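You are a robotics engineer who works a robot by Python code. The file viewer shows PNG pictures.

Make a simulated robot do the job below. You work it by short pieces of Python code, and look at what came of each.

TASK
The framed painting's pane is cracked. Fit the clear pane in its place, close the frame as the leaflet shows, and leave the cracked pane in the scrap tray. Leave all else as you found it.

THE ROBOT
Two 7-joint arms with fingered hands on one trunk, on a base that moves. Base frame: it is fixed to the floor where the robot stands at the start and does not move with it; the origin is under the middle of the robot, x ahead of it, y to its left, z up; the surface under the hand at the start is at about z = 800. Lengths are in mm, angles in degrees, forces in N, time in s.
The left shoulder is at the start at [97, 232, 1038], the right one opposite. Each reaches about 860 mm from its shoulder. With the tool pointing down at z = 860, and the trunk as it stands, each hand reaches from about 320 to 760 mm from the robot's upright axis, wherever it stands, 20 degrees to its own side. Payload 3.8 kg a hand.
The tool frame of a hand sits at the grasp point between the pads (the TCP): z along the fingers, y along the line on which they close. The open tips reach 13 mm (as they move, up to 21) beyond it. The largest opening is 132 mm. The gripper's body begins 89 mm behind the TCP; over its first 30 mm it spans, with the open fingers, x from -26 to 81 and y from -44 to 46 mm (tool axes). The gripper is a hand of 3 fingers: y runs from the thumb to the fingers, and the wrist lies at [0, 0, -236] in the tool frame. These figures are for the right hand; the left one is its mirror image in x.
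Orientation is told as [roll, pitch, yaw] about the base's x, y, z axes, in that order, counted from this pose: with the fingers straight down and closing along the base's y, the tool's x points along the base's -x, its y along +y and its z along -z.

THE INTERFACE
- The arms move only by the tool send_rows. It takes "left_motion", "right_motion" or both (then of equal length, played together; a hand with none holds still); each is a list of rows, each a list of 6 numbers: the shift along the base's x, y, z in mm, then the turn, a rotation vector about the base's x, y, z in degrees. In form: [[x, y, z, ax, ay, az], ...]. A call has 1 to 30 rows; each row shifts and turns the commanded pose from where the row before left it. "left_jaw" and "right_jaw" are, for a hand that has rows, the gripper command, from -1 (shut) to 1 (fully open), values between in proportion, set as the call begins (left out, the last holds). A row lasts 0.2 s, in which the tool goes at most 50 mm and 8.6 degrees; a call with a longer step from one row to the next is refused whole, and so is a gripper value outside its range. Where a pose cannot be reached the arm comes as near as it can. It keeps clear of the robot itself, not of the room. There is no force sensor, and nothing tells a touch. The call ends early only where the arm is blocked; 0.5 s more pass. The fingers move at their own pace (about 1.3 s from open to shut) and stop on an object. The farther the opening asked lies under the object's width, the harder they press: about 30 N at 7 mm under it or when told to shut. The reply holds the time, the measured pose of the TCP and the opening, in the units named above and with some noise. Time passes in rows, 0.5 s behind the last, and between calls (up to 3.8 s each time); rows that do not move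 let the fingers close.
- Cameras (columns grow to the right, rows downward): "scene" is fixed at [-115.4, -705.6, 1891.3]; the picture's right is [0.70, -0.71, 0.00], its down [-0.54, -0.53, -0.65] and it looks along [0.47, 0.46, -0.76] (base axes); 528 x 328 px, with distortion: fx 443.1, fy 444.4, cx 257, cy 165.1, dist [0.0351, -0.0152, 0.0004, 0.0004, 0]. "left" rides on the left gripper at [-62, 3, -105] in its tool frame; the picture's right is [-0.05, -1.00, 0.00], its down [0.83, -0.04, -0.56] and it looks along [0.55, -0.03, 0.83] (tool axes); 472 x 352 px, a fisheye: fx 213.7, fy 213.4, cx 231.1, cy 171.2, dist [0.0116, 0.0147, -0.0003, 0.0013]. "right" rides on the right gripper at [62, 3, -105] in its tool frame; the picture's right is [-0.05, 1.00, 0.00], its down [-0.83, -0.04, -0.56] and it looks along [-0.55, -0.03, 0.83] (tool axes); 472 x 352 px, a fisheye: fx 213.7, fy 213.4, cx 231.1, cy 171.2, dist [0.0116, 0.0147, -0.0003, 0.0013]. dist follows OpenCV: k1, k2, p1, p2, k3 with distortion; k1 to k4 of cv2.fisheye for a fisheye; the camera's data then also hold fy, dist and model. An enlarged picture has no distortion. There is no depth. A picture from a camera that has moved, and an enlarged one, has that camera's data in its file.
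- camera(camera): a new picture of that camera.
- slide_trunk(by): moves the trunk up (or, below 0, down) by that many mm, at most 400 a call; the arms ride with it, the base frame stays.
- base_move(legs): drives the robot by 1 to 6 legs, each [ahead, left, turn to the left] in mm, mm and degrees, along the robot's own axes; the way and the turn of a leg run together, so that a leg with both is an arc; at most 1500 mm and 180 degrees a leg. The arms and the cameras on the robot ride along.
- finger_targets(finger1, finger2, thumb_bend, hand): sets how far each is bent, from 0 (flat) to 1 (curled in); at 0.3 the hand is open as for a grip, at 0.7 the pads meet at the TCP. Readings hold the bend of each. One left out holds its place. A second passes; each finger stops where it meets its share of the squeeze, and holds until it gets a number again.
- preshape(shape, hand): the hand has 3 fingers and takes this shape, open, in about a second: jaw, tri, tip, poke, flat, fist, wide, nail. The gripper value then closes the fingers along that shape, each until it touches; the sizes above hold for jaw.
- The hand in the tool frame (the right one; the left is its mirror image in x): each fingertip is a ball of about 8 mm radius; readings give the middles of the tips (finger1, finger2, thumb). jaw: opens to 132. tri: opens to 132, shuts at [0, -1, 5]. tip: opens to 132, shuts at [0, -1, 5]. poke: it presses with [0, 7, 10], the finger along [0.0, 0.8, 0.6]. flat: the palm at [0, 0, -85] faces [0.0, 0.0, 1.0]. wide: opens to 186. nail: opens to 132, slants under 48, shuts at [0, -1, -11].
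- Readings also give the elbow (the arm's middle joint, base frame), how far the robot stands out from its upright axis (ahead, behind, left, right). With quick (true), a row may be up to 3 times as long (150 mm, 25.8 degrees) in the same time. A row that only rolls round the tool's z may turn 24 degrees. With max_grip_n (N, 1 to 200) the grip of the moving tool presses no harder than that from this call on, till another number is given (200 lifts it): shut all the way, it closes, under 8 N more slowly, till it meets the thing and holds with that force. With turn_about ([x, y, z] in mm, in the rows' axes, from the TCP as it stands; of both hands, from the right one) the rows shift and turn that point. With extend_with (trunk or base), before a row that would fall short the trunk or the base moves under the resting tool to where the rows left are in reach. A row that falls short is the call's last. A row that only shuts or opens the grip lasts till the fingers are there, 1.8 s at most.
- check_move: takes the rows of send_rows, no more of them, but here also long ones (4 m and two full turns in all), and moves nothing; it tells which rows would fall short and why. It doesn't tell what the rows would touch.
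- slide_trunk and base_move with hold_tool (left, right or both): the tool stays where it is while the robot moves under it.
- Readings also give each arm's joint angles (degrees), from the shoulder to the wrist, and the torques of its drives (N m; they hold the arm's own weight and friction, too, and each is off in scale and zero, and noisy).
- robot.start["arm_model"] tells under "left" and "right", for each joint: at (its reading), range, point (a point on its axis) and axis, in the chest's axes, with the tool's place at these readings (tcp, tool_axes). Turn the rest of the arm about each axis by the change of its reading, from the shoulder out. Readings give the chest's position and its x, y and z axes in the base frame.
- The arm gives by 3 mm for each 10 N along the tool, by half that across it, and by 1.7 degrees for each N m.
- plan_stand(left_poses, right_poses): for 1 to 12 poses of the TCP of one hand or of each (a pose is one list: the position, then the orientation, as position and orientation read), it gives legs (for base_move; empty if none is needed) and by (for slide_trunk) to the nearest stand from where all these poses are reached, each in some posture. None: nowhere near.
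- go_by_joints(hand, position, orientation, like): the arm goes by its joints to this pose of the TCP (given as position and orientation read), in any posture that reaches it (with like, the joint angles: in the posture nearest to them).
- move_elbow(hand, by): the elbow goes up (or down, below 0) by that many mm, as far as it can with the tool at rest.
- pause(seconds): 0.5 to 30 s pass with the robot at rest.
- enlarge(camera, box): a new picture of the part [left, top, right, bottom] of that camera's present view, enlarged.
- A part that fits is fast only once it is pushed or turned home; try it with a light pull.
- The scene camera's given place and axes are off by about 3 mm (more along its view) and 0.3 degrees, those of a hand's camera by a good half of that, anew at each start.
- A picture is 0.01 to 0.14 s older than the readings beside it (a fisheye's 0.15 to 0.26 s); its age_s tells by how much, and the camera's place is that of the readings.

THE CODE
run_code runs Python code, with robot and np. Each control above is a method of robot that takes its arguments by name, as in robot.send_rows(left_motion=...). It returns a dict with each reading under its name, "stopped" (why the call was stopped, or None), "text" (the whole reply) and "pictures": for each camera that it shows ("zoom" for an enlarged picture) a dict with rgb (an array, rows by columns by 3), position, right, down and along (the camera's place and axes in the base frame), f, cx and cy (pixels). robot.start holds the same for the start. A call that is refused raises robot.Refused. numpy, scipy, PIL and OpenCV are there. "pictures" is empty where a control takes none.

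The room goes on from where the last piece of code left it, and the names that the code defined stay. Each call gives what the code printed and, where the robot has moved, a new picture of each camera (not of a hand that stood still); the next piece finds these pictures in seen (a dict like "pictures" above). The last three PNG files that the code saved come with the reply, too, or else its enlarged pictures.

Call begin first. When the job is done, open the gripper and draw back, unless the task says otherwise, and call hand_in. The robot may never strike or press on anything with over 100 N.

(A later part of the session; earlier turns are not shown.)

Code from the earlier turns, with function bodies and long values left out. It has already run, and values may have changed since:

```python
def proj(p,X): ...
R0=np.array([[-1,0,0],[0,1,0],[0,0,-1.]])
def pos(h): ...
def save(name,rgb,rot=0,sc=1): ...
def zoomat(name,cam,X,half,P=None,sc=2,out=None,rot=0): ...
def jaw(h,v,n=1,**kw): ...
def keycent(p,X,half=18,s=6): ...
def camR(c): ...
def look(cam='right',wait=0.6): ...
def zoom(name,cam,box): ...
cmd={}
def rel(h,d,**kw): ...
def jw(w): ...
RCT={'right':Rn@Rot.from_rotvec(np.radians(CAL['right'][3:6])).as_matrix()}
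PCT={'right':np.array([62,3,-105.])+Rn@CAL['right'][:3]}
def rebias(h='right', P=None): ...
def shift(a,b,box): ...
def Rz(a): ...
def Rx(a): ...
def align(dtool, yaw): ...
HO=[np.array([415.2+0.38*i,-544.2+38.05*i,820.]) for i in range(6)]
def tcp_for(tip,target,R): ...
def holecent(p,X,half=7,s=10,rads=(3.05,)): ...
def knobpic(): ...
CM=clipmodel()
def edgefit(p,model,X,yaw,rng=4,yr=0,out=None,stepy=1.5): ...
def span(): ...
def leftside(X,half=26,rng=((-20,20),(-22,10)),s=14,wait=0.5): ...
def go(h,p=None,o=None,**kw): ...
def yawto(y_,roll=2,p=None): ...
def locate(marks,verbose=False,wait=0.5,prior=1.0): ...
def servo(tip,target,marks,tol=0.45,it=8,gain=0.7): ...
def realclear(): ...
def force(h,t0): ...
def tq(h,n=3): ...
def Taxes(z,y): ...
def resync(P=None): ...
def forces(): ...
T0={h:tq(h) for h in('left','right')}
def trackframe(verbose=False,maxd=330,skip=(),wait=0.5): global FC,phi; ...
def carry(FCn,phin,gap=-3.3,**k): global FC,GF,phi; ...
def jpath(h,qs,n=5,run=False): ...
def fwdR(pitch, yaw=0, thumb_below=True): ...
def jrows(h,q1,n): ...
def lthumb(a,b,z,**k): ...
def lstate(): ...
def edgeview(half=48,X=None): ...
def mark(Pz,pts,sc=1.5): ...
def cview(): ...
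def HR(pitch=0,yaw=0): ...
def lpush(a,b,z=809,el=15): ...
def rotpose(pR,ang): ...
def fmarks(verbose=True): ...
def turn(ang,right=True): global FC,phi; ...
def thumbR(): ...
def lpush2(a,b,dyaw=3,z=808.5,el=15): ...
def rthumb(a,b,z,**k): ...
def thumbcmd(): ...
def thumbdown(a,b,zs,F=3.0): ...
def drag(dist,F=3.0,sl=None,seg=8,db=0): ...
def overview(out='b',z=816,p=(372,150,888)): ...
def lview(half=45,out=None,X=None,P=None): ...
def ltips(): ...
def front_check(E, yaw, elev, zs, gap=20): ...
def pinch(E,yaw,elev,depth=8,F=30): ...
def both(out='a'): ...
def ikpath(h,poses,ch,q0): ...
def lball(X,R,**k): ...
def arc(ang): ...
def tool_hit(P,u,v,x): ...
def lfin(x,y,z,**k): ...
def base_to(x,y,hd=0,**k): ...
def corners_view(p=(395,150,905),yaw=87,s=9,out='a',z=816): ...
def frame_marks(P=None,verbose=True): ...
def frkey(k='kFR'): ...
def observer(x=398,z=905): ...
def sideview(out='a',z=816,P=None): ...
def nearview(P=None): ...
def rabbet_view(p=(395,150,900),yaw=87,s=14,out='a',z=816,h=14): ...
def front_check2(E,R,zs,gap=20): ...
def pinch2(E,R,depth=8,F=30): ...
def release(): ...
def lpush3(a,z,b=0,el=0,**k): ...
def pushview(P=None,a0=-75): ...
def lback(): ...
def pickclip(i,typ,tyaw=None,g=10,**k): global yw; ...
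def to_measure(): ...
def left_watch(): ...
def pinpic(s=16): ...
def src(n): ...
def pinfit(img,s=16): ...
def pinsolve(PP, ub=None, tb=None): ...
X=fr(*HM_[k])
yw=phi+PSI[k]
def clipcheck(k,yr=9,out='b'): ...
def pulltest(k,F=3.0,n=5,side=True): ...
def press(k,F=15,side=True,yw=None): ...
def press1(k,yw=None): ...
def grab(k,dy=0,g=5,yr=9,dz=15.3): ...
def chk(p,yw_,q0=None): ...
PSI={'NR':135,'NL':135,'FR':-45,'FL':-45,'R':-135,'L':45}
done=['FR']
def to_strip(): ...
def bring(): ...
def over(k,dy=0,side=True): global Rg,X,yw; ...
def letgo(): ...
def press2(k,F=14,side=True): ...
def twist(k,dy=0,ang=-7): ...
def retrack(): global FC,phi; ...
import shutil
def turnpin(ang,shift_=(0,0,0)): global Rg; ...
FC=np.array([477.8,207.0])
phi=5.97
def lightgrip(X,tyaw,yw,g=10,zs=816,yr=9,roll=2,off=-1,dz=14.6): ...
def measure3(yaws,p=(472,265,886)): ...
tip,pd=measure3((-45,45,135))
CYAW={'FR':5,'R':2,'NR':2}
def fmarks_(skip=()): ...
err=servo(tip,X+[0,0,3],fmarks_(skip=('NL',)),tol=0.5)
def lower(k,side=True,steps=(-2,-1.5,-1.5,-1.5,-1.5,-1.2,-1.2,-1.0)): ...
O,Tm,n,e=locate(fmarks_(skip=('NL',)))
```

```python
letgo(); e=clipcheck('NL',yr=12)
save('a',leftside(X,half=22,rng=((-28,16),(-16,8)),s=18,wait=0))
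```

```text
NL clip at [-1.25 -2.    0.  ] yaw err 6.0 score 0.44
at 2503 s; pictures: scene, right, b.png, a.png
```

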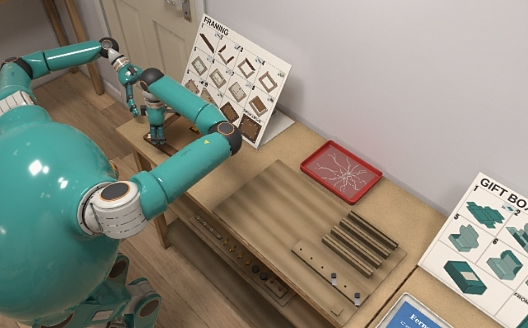

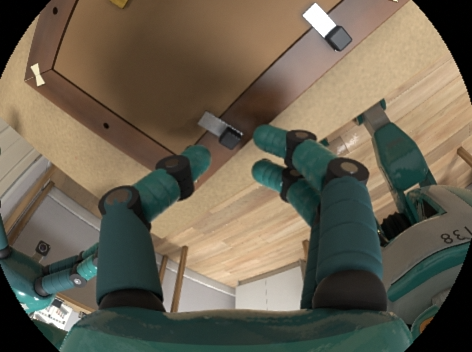

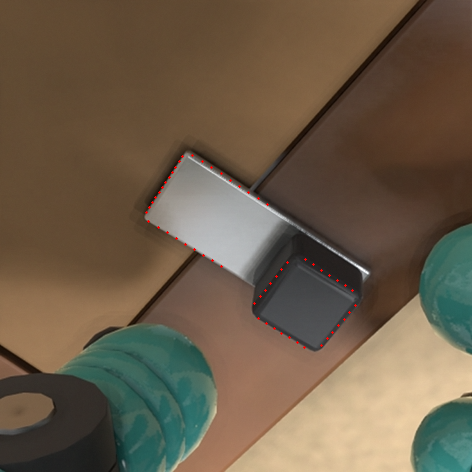

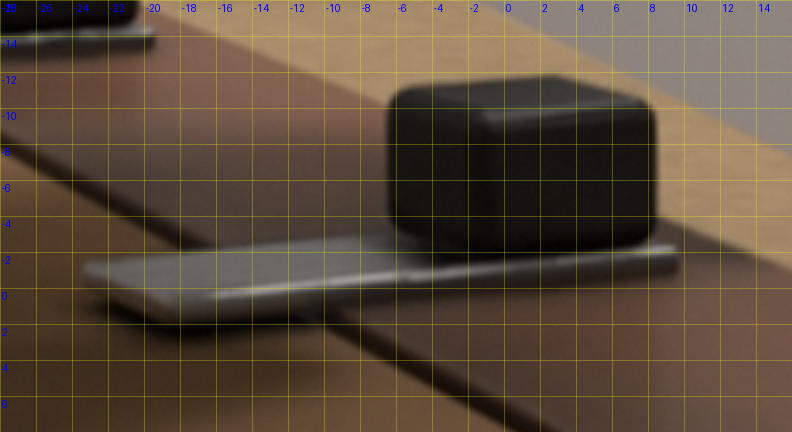

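```python
rebias(); e=twist('NL',dy=6,ang=-7)
```

```text
clip [390.91 244.94 816.  ] 12.0 score 0.42 err [-0.78 -1.06  0.  ] z 841.9
  clip [391.91 245.44 816.  ] 12.0 score 0.43 err [-0.16 -0.12  0.  ] z 842.7
shut [391.2 246.4 831.2] span 21.9
21.7
NL clip at [-1.5 -2.   0. ] yaw err -1.0 score 0.41
at 2517 s; pictures: scene, right, a.png, b.png
```

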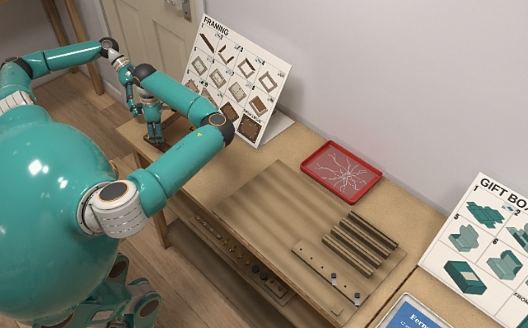

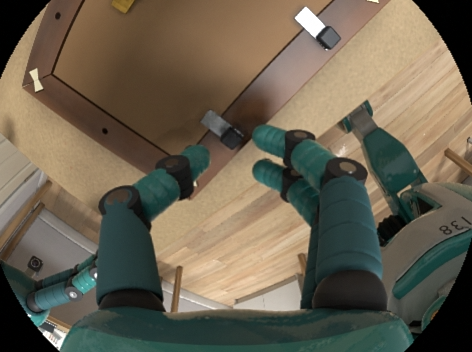

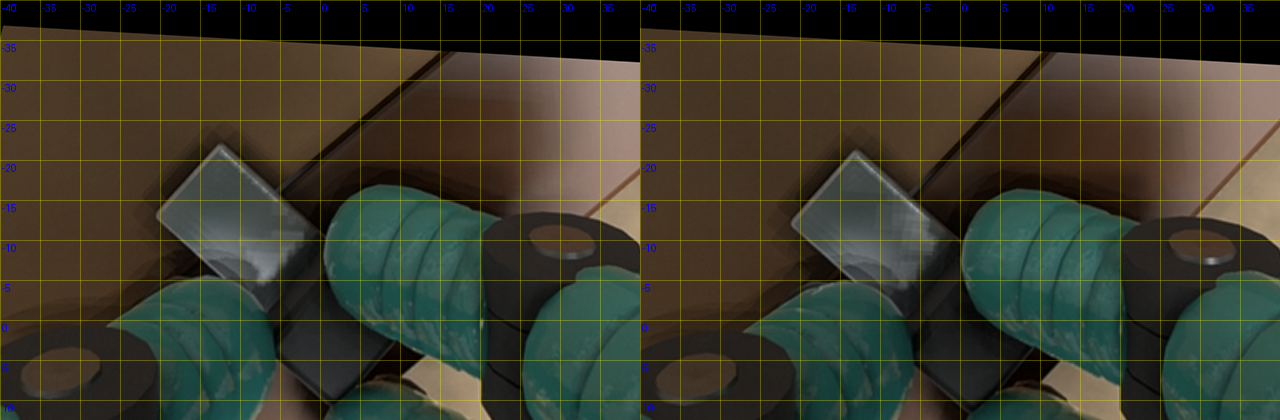

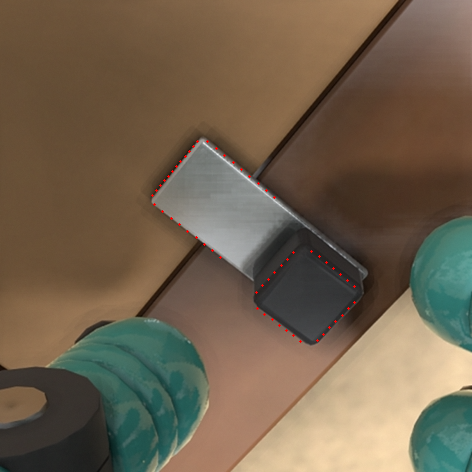

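```python
rebias(); press1('NL'); print(pos('right'))
press2('NL'); rebias(); e=twist('NL',dy=-1)
```

```text
clip [-2.75 -2.25  0.  ] yaw err -1.0 0.4064892605587254
[376.3 225.3 847.8]
  839.8 [377.7 226.2 841.2] [-0.3 -0.2 -2. ]
  838.2 [377.  225.9 840.5] [-1.  -0.4 -4.5]
  836.6 [376.9 225.9 840. ] [-1.2 -0.4 -7.1]
  835.0 [377.  226.1 839.7] [-1.1  0.3 -9. ]
  833.4 [376.9 226.  839.8] [ -1.2   0.5 -10.6]
  831.8 [376.9 225.9 839.8] [ -0.3  -0.8 -11.8]
  830.2 [377.  227.4 839.4] [ -0.2  -0.5 -14.4]
  clip [392.41 244.69 816.  ] 5.0 score 0.43 err [-0.42 -1.8   0.  ] z 840.6
  clip [392.16 244.44 816.  ] 5.0 score 0.44 err [-0.39  0.36  0.  ] z 840.6
shut [391.6 245.6 832.2] span 21.8
21.95
NL clip at [-0.75 -2.75  0.  ] yaw err -1.0 score 0.42
at 2547 s; pictures: scene, right, c.png, a.png, b.png
```

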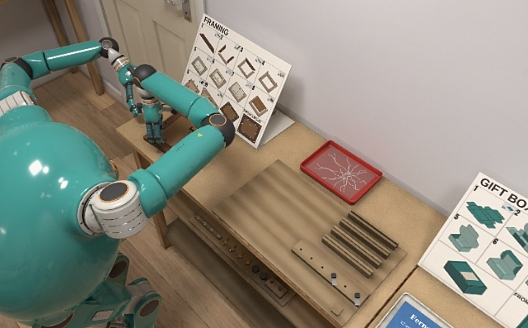

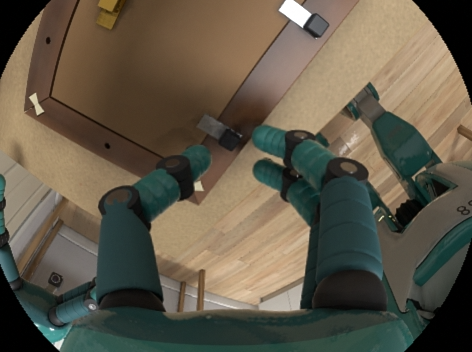

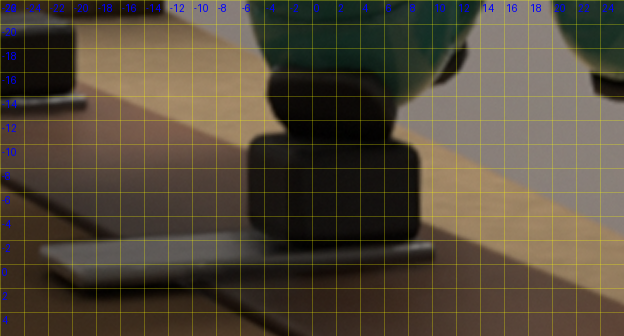

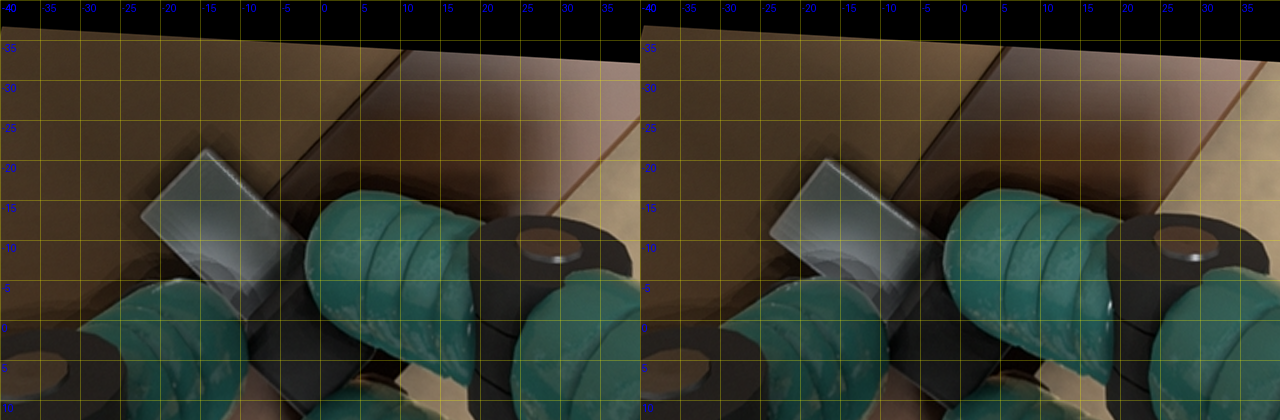

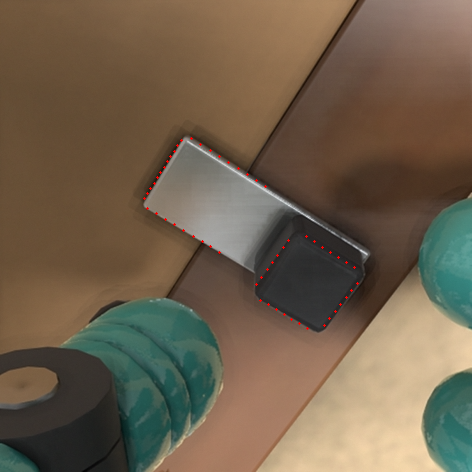

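```python
done.append('NL'); CYAW['NL']=-1
rel('right',[0,0,35],step=12)
def retrack():
    global FC,phi
    sk=tuple(('hole',k) for k in done); R_=[]
    for y_,p in ((90,[470,215,900]),(0,[500,215,900])):
        yawto(y_,2,p=p)
        if trackframe(skip=sk): R_.append(np.r_[FC,phi])
    m=np.mean(R_,0); FC=m[:2]; phi=m[2]; print('FC',FC,phi)
retrack()
to_strip(); rebias(); go('right',[420,-430,880],step=25)
ok=pickclip(2,'C'); print(ok)
```

```text
frame [476.34 207.25] 6.41 n 2 res [0.5 0.5]
frame [475.76 206.42] 6.35 n 2 res [0.1 0.1]
FC [476.05 206.83] 6.380260946187105
  clip [ 415.96 -468.35  820.  ] 225.5 score 0.38 err [-0.61  0.53  0.  ] z 844.6
  clip [ 415.96 -468.35  820.  ] 225.5 score 0.39 err [-0.62  0.56  0.  ] z 844.7
  clip [ 416.46 -467.6   820.  ] 225.5 score 0.38 err [-0.32 -0.05  0.  ] z 843.8
down [ 415.6 -467.5  836. ] [ 0.16  1.04  0.07 -0.02  0.    0.   -0.01]
shut [ 415.7 -467.7  836.1] [ 0.08  0.22 -0.07  0.42  0.13 -0.08  0.01] [[11.3, 5.6, 3.1], [-12.4, 7.0, 5.0], [-0.1, -14.5, 4.4]] span 20.8
pull [ 416.9 -466.4  840.9] [ 0.29  1.01  0.2   0.34  0.03 -0.11  0.01] [[11.3, 5.6, 3.1], [-12.4, 7.0, 5.0], [0.0, -14.0, 3.4]] span 20.3
True
at 2572 s; pictures: scene, right, b.png, a.png
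```

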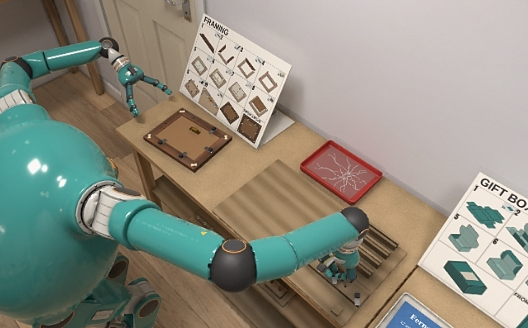

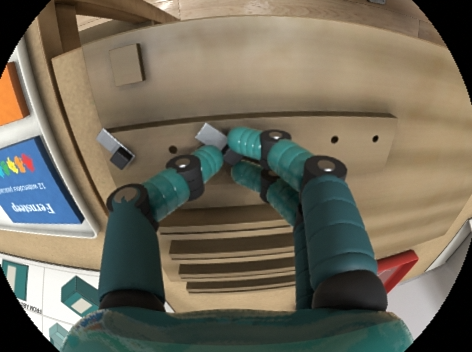

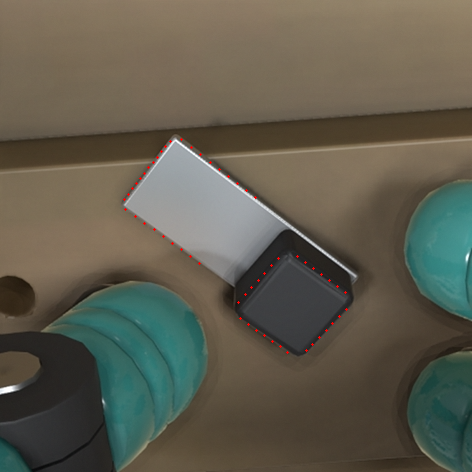

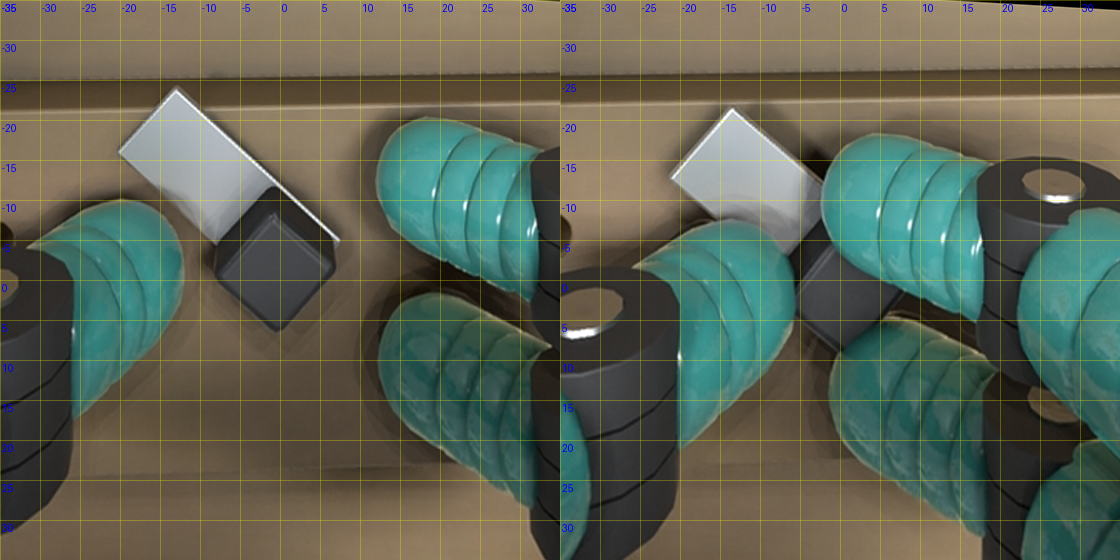

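```python
FC=np.array([476.3,206.5]); phi=6.3
bring(); go('right',[470,130,888],step=30); tip,pd=measure3((135,45,-45)); tip[2]+=0.9; shutil.copy('a.png','c.png'); print(realclear())
over('FL',dy=-2)
O,Tm,n,e=locate(fmarks_(skip=('FL',)),verbose=True); print(O+Tm@tip-X,n,e)
```

```text
right jaw w 5.7 bend [0.71, 0.71, 0.66] [[11.3, 5.6, 3.1], [-12.4, 7.0, 5.0], [0.0, -14.0, 3.4]]
135 [472.85 264.03 886.18] 4 0.35 span 20.2
45 [473.85 264.35 885.02] 6 0.52 span 20.2
-45 [473.23 262.78 886.07] 8 3.54 span 20.2
135 score 0.68 u -0.19 z 24.75 tilt -4.0
45 score 0.69 u -0.69 z 24.88 tilt -6.0
-45 score 0.69 u 0.94 z 25.38 tilt 5.5
bias 0.3586851026414124 0.7201222679092781
tip [-0.4  -1.98 25.  ] dir deg [-1.69 -9.9 ]
(104, 14, 14)
  err [-0.67  2.06  1.29] n 3 res 2.43
  err [0.32 1.21 0.14] n 3 res 2.42
  err [-1.39 -0.08 -0.4 ] n 3 res 0.50
  err [ 0.53 -0.22 -0.4 ] n 3 res 2.53
  err [ 0.06  0.24 -0.02] n 3 res 2.44
span 20.450000000000003 (87, 0, 15)
tongue yaw err 0.0 [ 1.75  0.25 11.  ] 0.3466422012908234
key [566.35 111.71 816.  ] None 0
key [543.5  318.65 816.  ] [0.31 1.55 0.  ] 148.31
edge [561.42 167.3  816.  ] [3.5  2.25 0.  ] 0.16
edge [487.84 101.94 816.  ] [-0.75  0.75  0.  ] 0.46
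[-0.   -0.33  2.97] 3 2.4561203274462393
at 2603 s; pictures: scene, right, c.png, a.png, b.png
```

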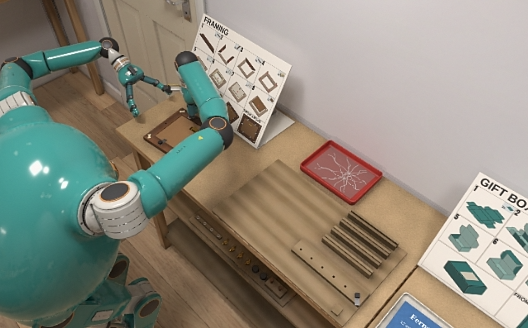

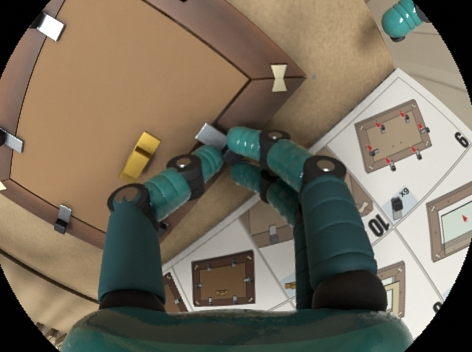

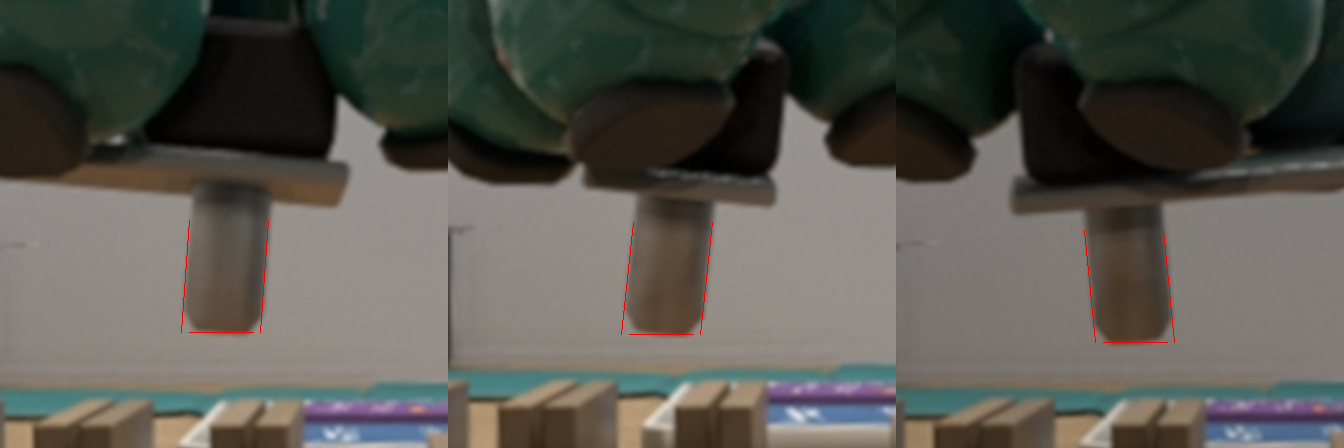

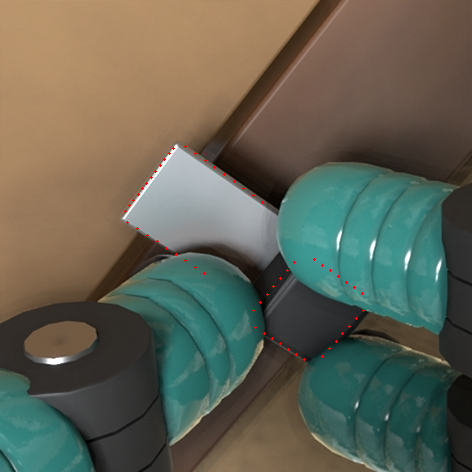

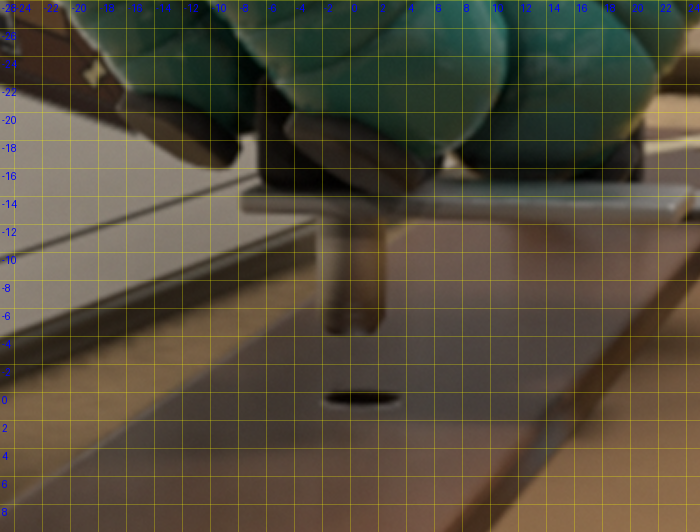

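```python
def locate(marks,verbose=False,wait=0.5,prior=1.0):
    P=look('right',wait); Tm=camR(P)@RCT['right'].T; C=np.array(P['position']); rays=[]
    for X,kind in marks:
        u,v=proj(P,X)[0]
        if not(30<u<442 and 22<v<295): continue
        hb=22 if kind in('hole','fhole') else int(min(45,u,472-u,v))
        a=zoom('t','right',[u-hb,v-hb,u+hb,v+hb])
        if kind=='hole': c,d=holecent(a,X); ok=d>0
        elif kind=='fhole': c,d=holecent(a,X,rads=(2.72,)); ok=d>0 and holecent.score>0.16
        elif kind=='key': c,d=keycent(a,X,half=17); ok=c is not None and 140<d<162
        else: c,_,d=edgefit(a,kind[0],X,kind[1],rng=3.5); ok=d>0.33
        if verbose: print(kind if isinstance(kind,str) else 'edge',X,None if c is None else c-X,round(d,2),ok)
        if ok and np.linalg.norm(c-X)<4.5: rays.append((X,(c-C)/np.linalg.norm(c-C),np.linalg.norm(c-C)))
    while True:
        A=np.eye(3)/prior**2; b=A@C
        for X,d,L in rays:
            M=(np.eye(3)-np.outer(d,d))/(0.15*L/130)**2; A=A+M; b=b+M@X
        Cn=np.linalg.solve(A,b); e=[float(np.linalg.norm(np.cross(X-Cn,d))) for X,d,L in rays]
        if len(rays)>2 and max(e)>1.2: rays.pop(int(np.argmax(e))); continue
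        break
    return Cn-Tm@PCT['right'],Tm,len(rays),(max(e) if e else 0)
rel('right',[0,0,30],step=10)
tip,pd=measure3((135,45,-45)); shutil.copy('a.png','c.png')
over('FL',dy=-2)
O,Tm,n,e=locate(fmarks_(skip=('FL',)),verbose=True); print(O+Tm@tip-X,n,e)
```

```text
135 [472.39 264.27 884.37] 4 0.26 span 20.6
45 [472.9  264.64 884.21] 6 0.48 span 20.1
-45 [473.09 263.81 884.1 ] 7 0.54 span 20.1
135 score 0.68 u -0.25 z 24.88 tilt -4.5
45 score 0.68 u -0.56 z 25.12 tilt -6.0
-45 score 0.68 u 1.19 z 24.88 tilt 5.0
bias 0.45615016623714066 0.22587114642798464
tip [-0.25 -2.12 24.96] dir deg [-1.28 -9.67]
  err [-3.17  1.    2.49] n 2 res 0.32
  err [0.11 0.62 0.4 ] n 2 res 0.17
  err [0.58 0.35 0.21] n 2 res 0.15
  err [-0.09 -0.07 -0.34] n 2 res 0.50
span 19.45 (86, 0, 15)
tongue yaw err 3.0 [ 1.   -0.25 11.  ] 0.3196093355202228
key [566.35 111.71 816.  ] None 0 False
key [543.5  318.65 816.  ] [ 0.11 -0.01  0.  ] 148.64 True
edge [561.42 167.3  816.  ] [3.25 0.25 0.  ] 0.17 False
edge [487.84 101.94 816.  ] [-1.   -1.25  0.  ] 0.46 True
[0.06 0.07 3.32] 2 0.525478676416063
at 2625 s; pictures: scene, c.png, a.png, b.png
```

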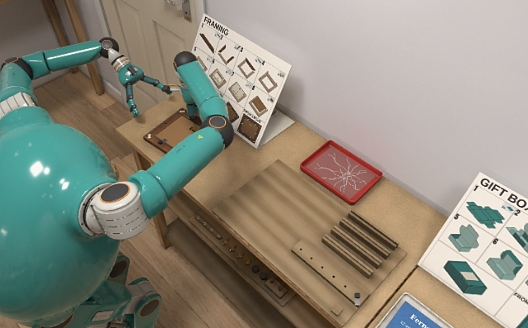

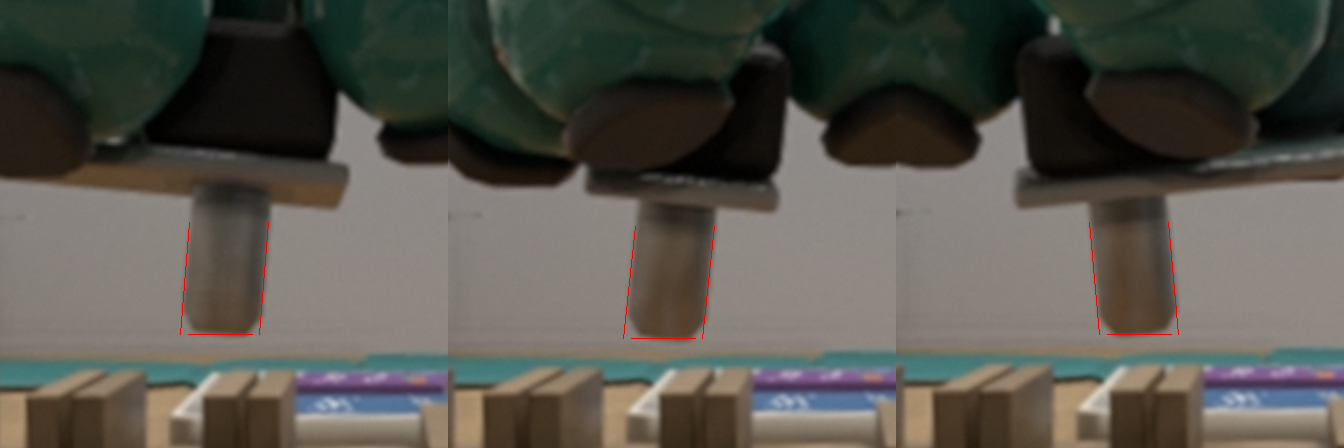

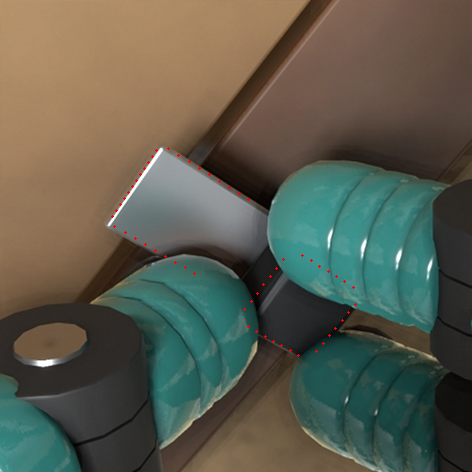

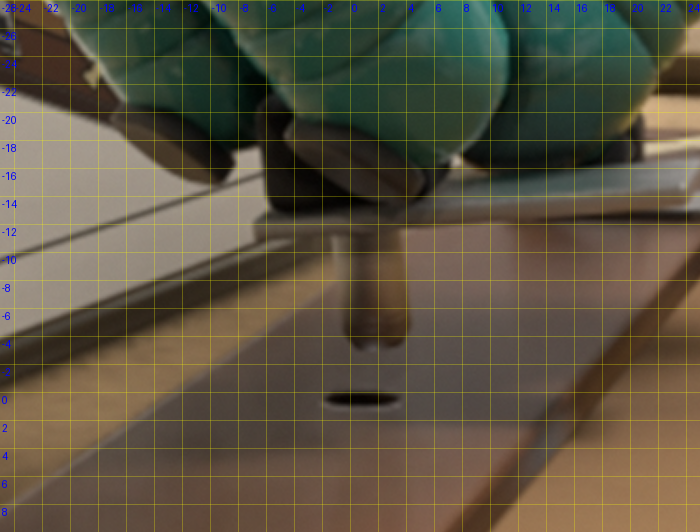

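```python
tip[1]-=1.33; pd=np.array([np.tan(np.radians(-1.3)),np.tan(np.radians(-14.5)),1.]); pd/=np.linalg.norm(pd)
yw-=2; Rg=align(pd,yw); p,R=cmd['right']; off=p+R@R0@(tip+[0,1.33,0])-(X+[0,0,3.3])
go('right',tcp_for(tip,X+[0,0,3]+off,Rg),Rg,n=3)
err=servo(tip,X+[0,0,2.5],fmarks_(skip=('FL',)),tol=0.5,it=4)
save('b',leftside(X,half=18,rng=((-16,24),(-22,6)),s=22,wait=0)); print(span())
```

```text
err [ 0.46 -0.68 -0.79] n 2 res 0.40
  err [-0.32  0.03  0.01] n 2 res 0.41
18.85
at 2628 s; pictures: scene, right, b.png
```

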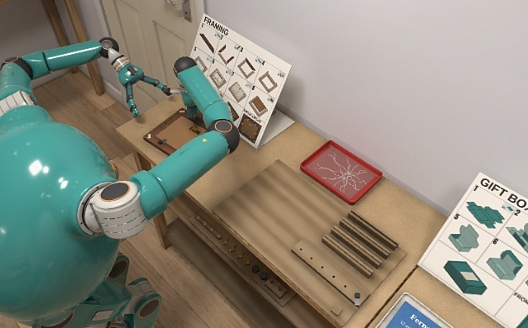

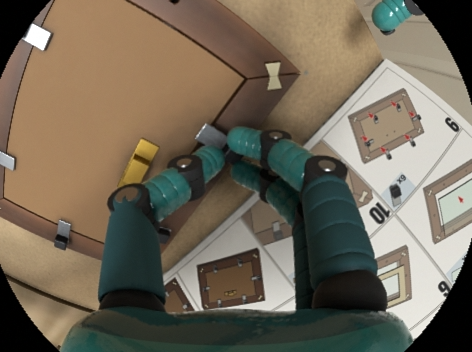

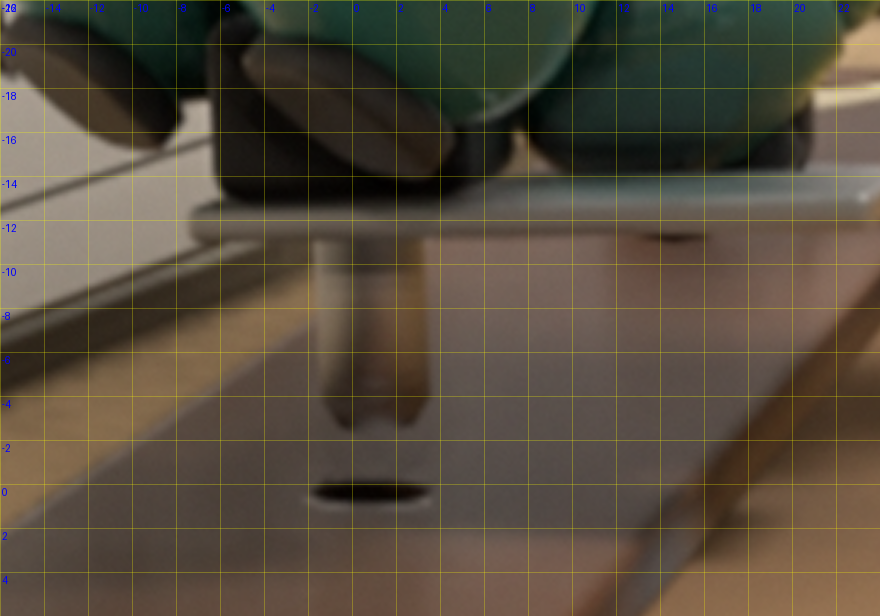

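```python
depth=lower('FL',steps=(-2,-1.5,-1.5,-1.5,-1.5,-1.2)); print(span())
```

```text
d -1.0 [549.5 261.6 841.1] [ 0. -0. -0.] [ 0.  -0.1]
 d 0.5 [549.1 260.5 839.8] [-0.1 -0.   0.3] [-0.1 -0.2]
 d 2.0 [549.7 260.7 838.6] [-0.1  0.  -0. ] [-0.  -0.2]
 d 3.5 [549.7 260.5 837.1] [-0.8 -0.7  0. ] [-0.8 -0.2]
 d 5.0 [550.8 260.6 836.2] [-0.5 -0.3 -0.2] [-0.8 -0.2]
 d 6.2 [550.1 262.  833.8] [-0.5 -0.4 -0. ] [-0.8 -0.2]
tip rel hole [ 0.08 -0.62 -7.55] 2
18.85
at 2637 s; pictures: scene, right, a.png
```

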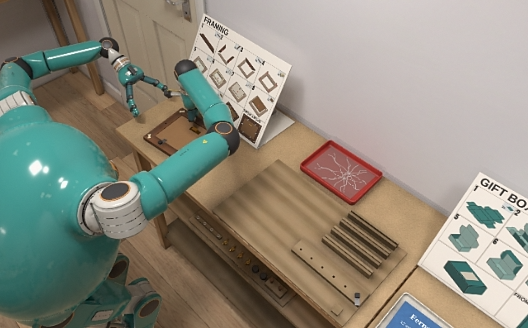

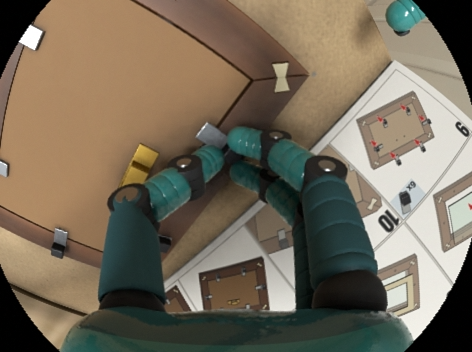

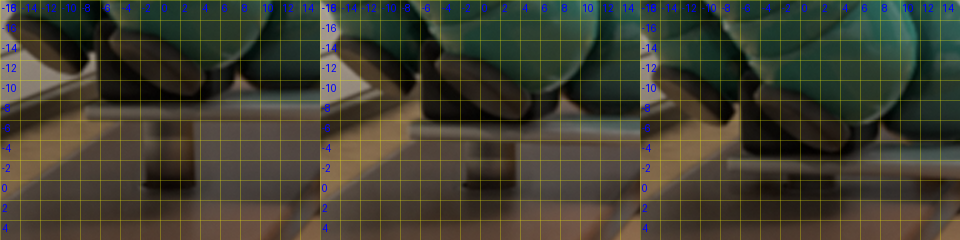

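```python
rel('right',[0,0,1.2],n=1); letgo()
go('right',np.r_[X[:2],852],Rz(phi+PSI['FL'])@Rx(2),step=8,astep=3); e=clipcheck('FL',yr=14)
save('a',leftside(X,half=22,rng=((-16,28),(-16,8)),s=18,wait=0))
```

```text
FL clip at [0.   0.25 0.  ] yaw err -12.0 score 0.40
at 2644 s; pictures: scene, right, b.png, a.png
```

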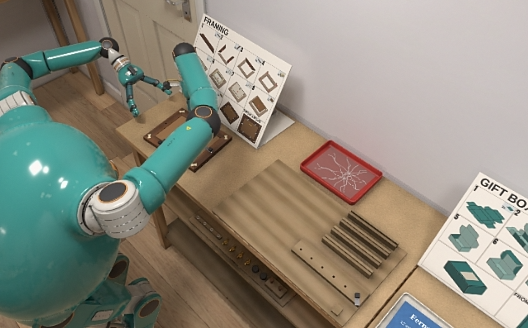

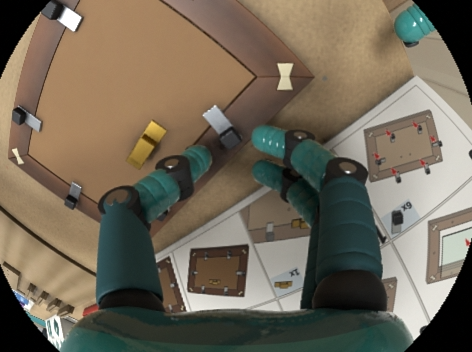

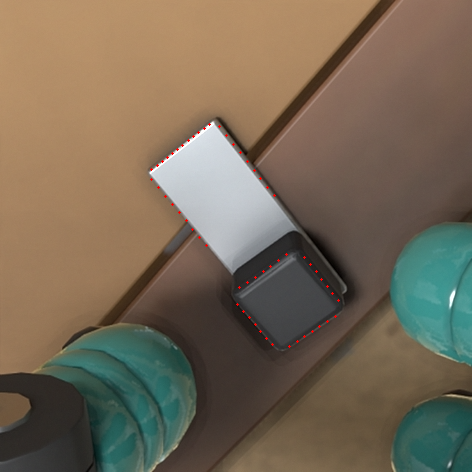

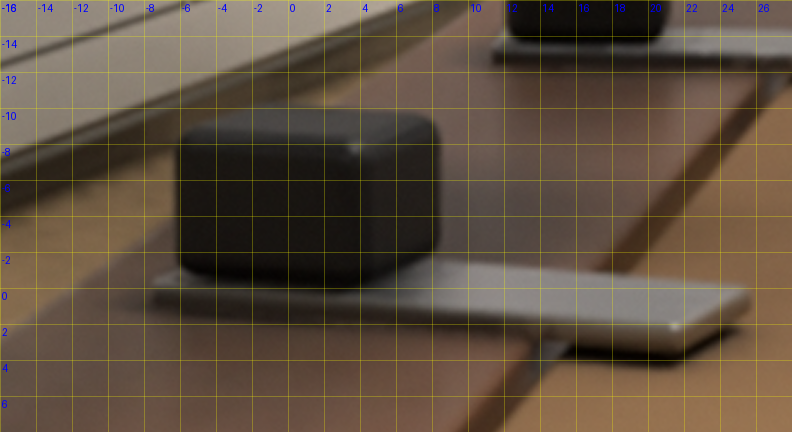

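```python
rebias(); e=twist('FL',dy=-12,ang=11)
```

```text
clip [551.56 263.07 816.  ] 174.3 score 0.40 err [-0.71  0.2   0.  ] z 841.1
  clip [551.06 263.32 816.  ] 174.3 score 0.41 err [-0.14  0.03  0.  ] z 840.0
shut [550.2 264.7 831.6] span 20.4
20.4
FL clip at [ 0.   -0.25  0.  ] yaw err 1.0 score 0.41
at 2659 s; pictures: scene, a.png, b.png
```

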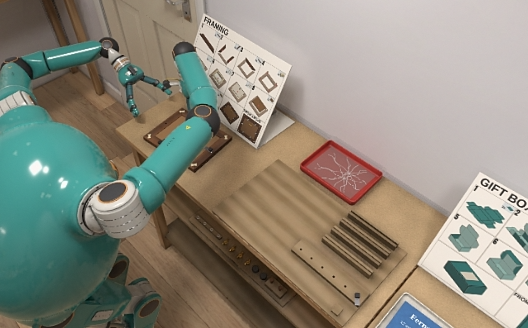

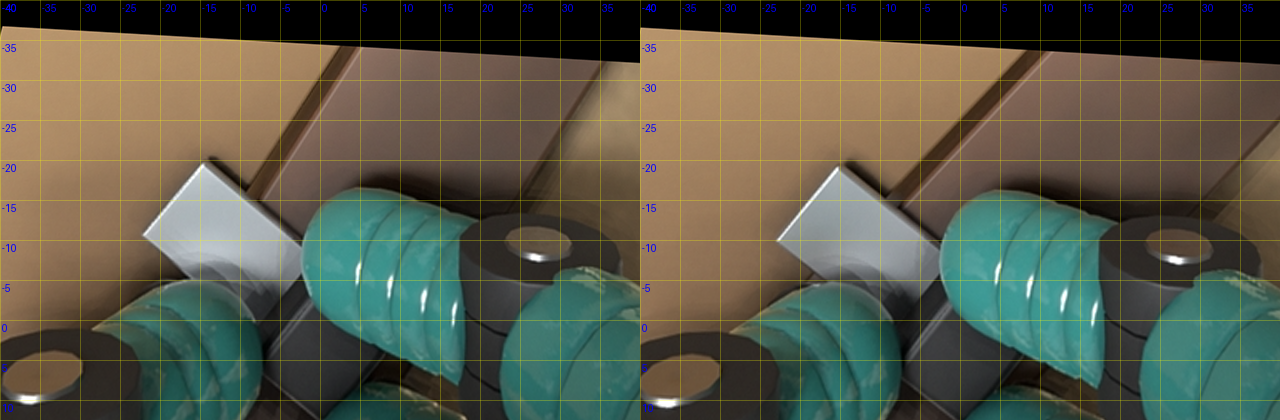

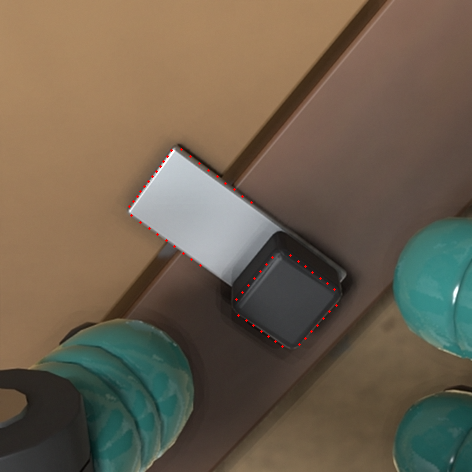

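```python
rebias(); press1('FL'); print(pos('right'),realclear())
press2('FL'); rebias(); e=twist('FL',dy=1)
```

```text
clip [0.25 0.5  0.  ] yaw err 1.0 0.4048282858482905
[566.8 282.4 847.5] (63, 0, 15)
  839.8 [568.1 283.7 840.4] [ 0.3  0.5 -2.4]
  838.2 [567.6 283.1 840.7] [ 0.8  1.2 -4.9]
  836.6 [567.7 283.2 840.6] [ 1.   1.4 -6.9]
  835.0 [567.4 283.4 839.6] [ 0.7  1.2 -8.2]
  833.4 [567.  283.2 839.9] [  0.5   2.7 -11.7]
  831.8 [567.1 283.4 839.1] [  0.5   1.6 -13.1]
  830.2 [567.4 283.9 839.2] [  0.3   1.3 -15.3]
  clip [549.56 263.32 816.  ] 187.3 score 0.40 err [ 0.59 -0.37  0.  ] z 841.5
  clip [549.56 263.32 816.  ] 187.3 score 0.39 err [ 0.69 -0.37  0.  ] z 841.5
  clip [550.31 262.32 816.  ] 187.3 score 0.39 err [-0.1   0.21  0.  ] z 841.4
shut [551.8 264.5 832.9] span 23.1
22.4
FL clip at [ 0.25 -0.75  0.  ] yaw err 1.0 score 0.42
at 2691 s; pictures: scene, right, c.png, a.png, b.png
```

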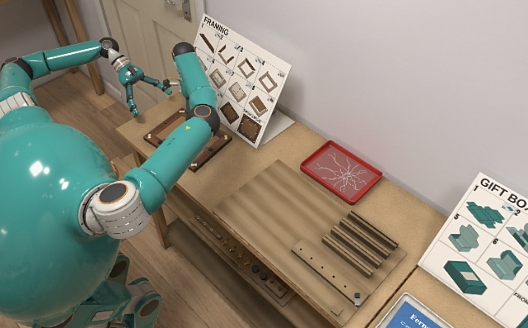

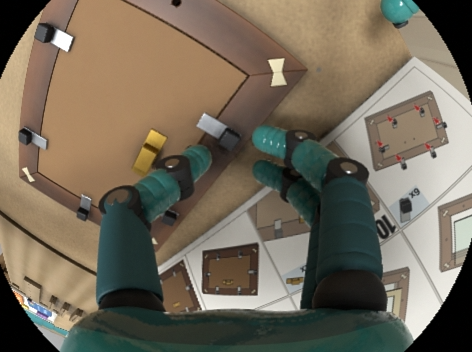

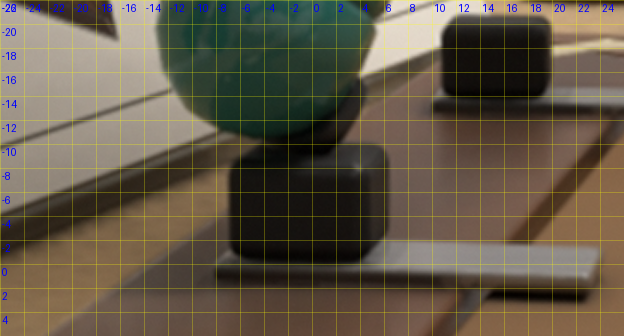

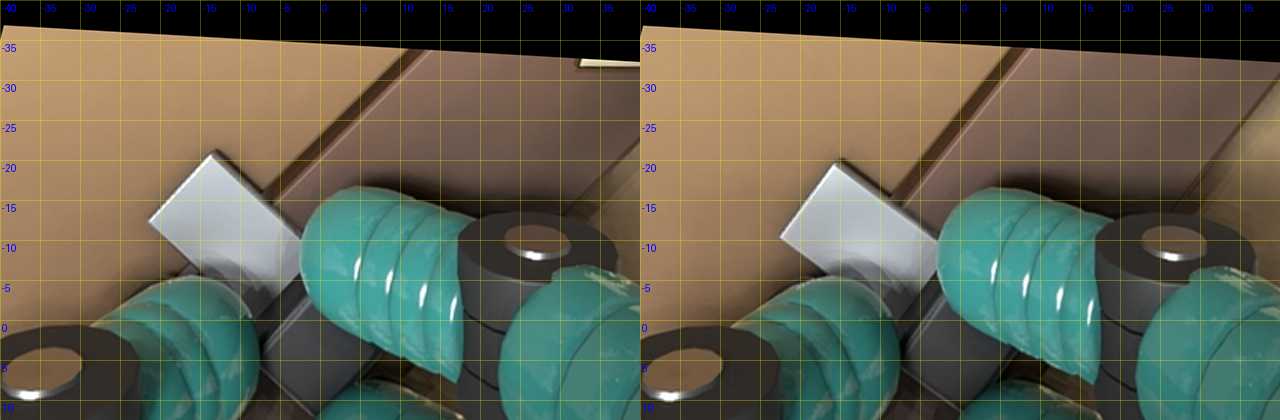

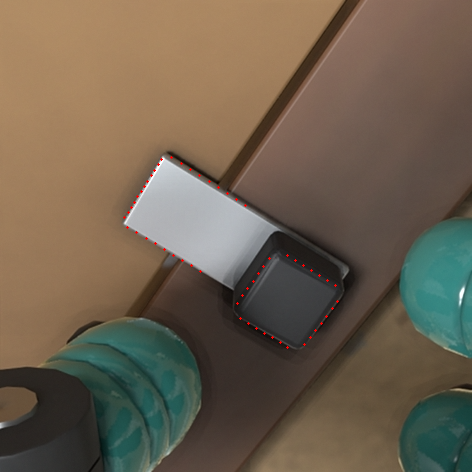

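```python
done.append('FL'); CYAW['FL']=1
rel('right',[0,0,35],step=12)
retrack()
to_strip(); rebias(); go('right',[420,-480,880],step=25); rebias()
ok=pickclip(0,'C',dz=14.0); print(ok)
```

```text
frame not found
frame [475.79 205.13] 6.28 n 2 res [0.8 0.7]
FC [475.79 205.13] 6.280530891860862
  clip [ 415.45 -544.7   820.  ] 216.5 score 0.36 err [-0.29  0.81  0.  ] z 845.1
  clip [ 415.7 -543.2  820. ] 216.5 score 0.37 err [0.21 0.14 0.  ] z 844.3
down [ 416.1 -541.1  837. ] [ 0.36  1.48 -0.11  0.02 -0.01  0.01 -0.02]
shut [ 415.7 -543.4  836.5] [ 0.07  0.73 -0.14  0.12  0.05  0.03 -0.02] [[12.0, 6.1, 4.6], [-11.9, 4.0, 5.1], [0.3, -14.7, 4.4]] span 19.8
pull [ 416.1 -542.2  842. ] [-0.26  1.39 -0.03  0.25  0.03  0.06 -0.04] [[12.0, 6.1, 4.6], [-11.9, 4.0, 5.1], [0.3, -14.7, 4.4]] span 19.8
True
at 2719 s; pictures: scene, right, b.png, a.png
```

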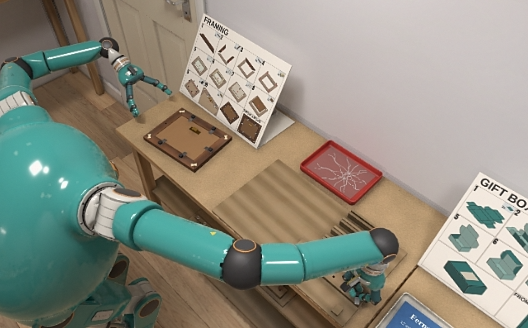

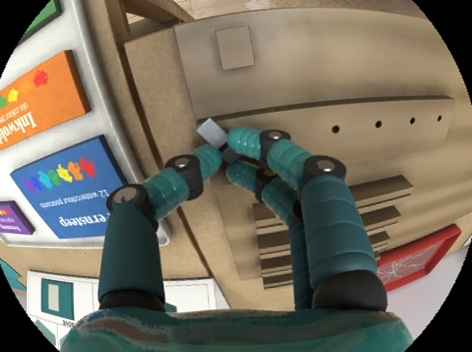

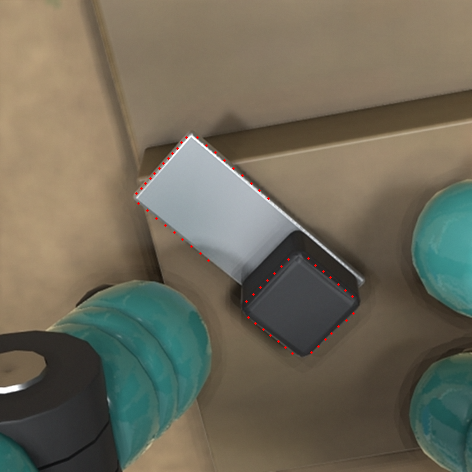

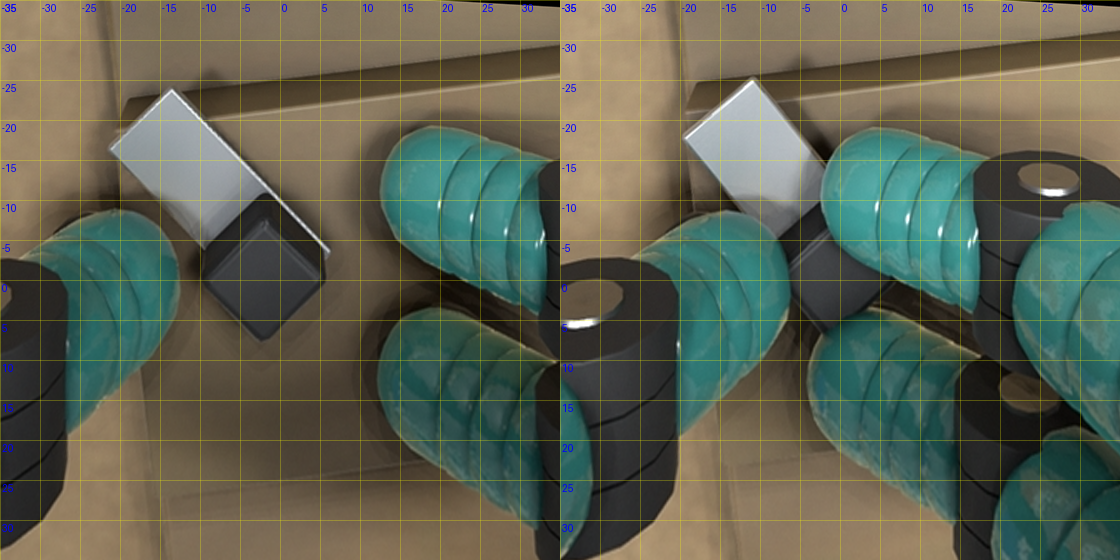

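```python
rel('right',[0,0,-4.5],n=3); look(); print(pos('right')); jaw('right',jw(24)); look(wait=0.5); rel('right',[0,0,6],n=2)
P=look(); a=zoomat('t','right',HO[0]+Rz(215)@[8,0,4],45,P); c,ya,sc=edgefit(a,CM,HO[0].copy(),215,yr=14,stepy=1); print(c,ya,sc)
ok=lightgrip(HO[0].copy(),ya,ya+135-360,zs=820,yr=4,dz=11.8); print(ok)
```

```text
[ 415.7 -542.1  837.7]
[ 414.2 -544.2  820. ] 211.0 0.366532837452915
  clip [ 416.45 -543.45  820.  ] 210.0 score 0.38 err [-0.61  0.2   0.  ] z 844.8
  clip [ 415.7 -542.7  820. ] 211.5 score 0.37 err [-0.14  0.38  0.  ] z 844.8
down [ 413.7 -541.8  833.4] [-0.2  -0.77 -0.17  0.31  0.03  0.07  0.02]
shut [ 415.7 -542.4  833.1] [-0.08 -2.38 -0.27  1.77  0.34 -0.52  0.09] [[12.3, 3.3, 3.0], [-12.0, 5.2, 3.0], [-0.5, -19.1, 3.8]] span 23.4
pull [ 416.7 -543.5  838.5] [-0.52  0.8  -0.15  0.16  0.05  0.07 -0.02] [[12.1, 4.8, 3.6], [-12.4, 3.2, 3.2], [-0.3, -17.1, 3.3]] span 21.1
True
at 2731 s; pictures: scene, right, b.png, a.png
```

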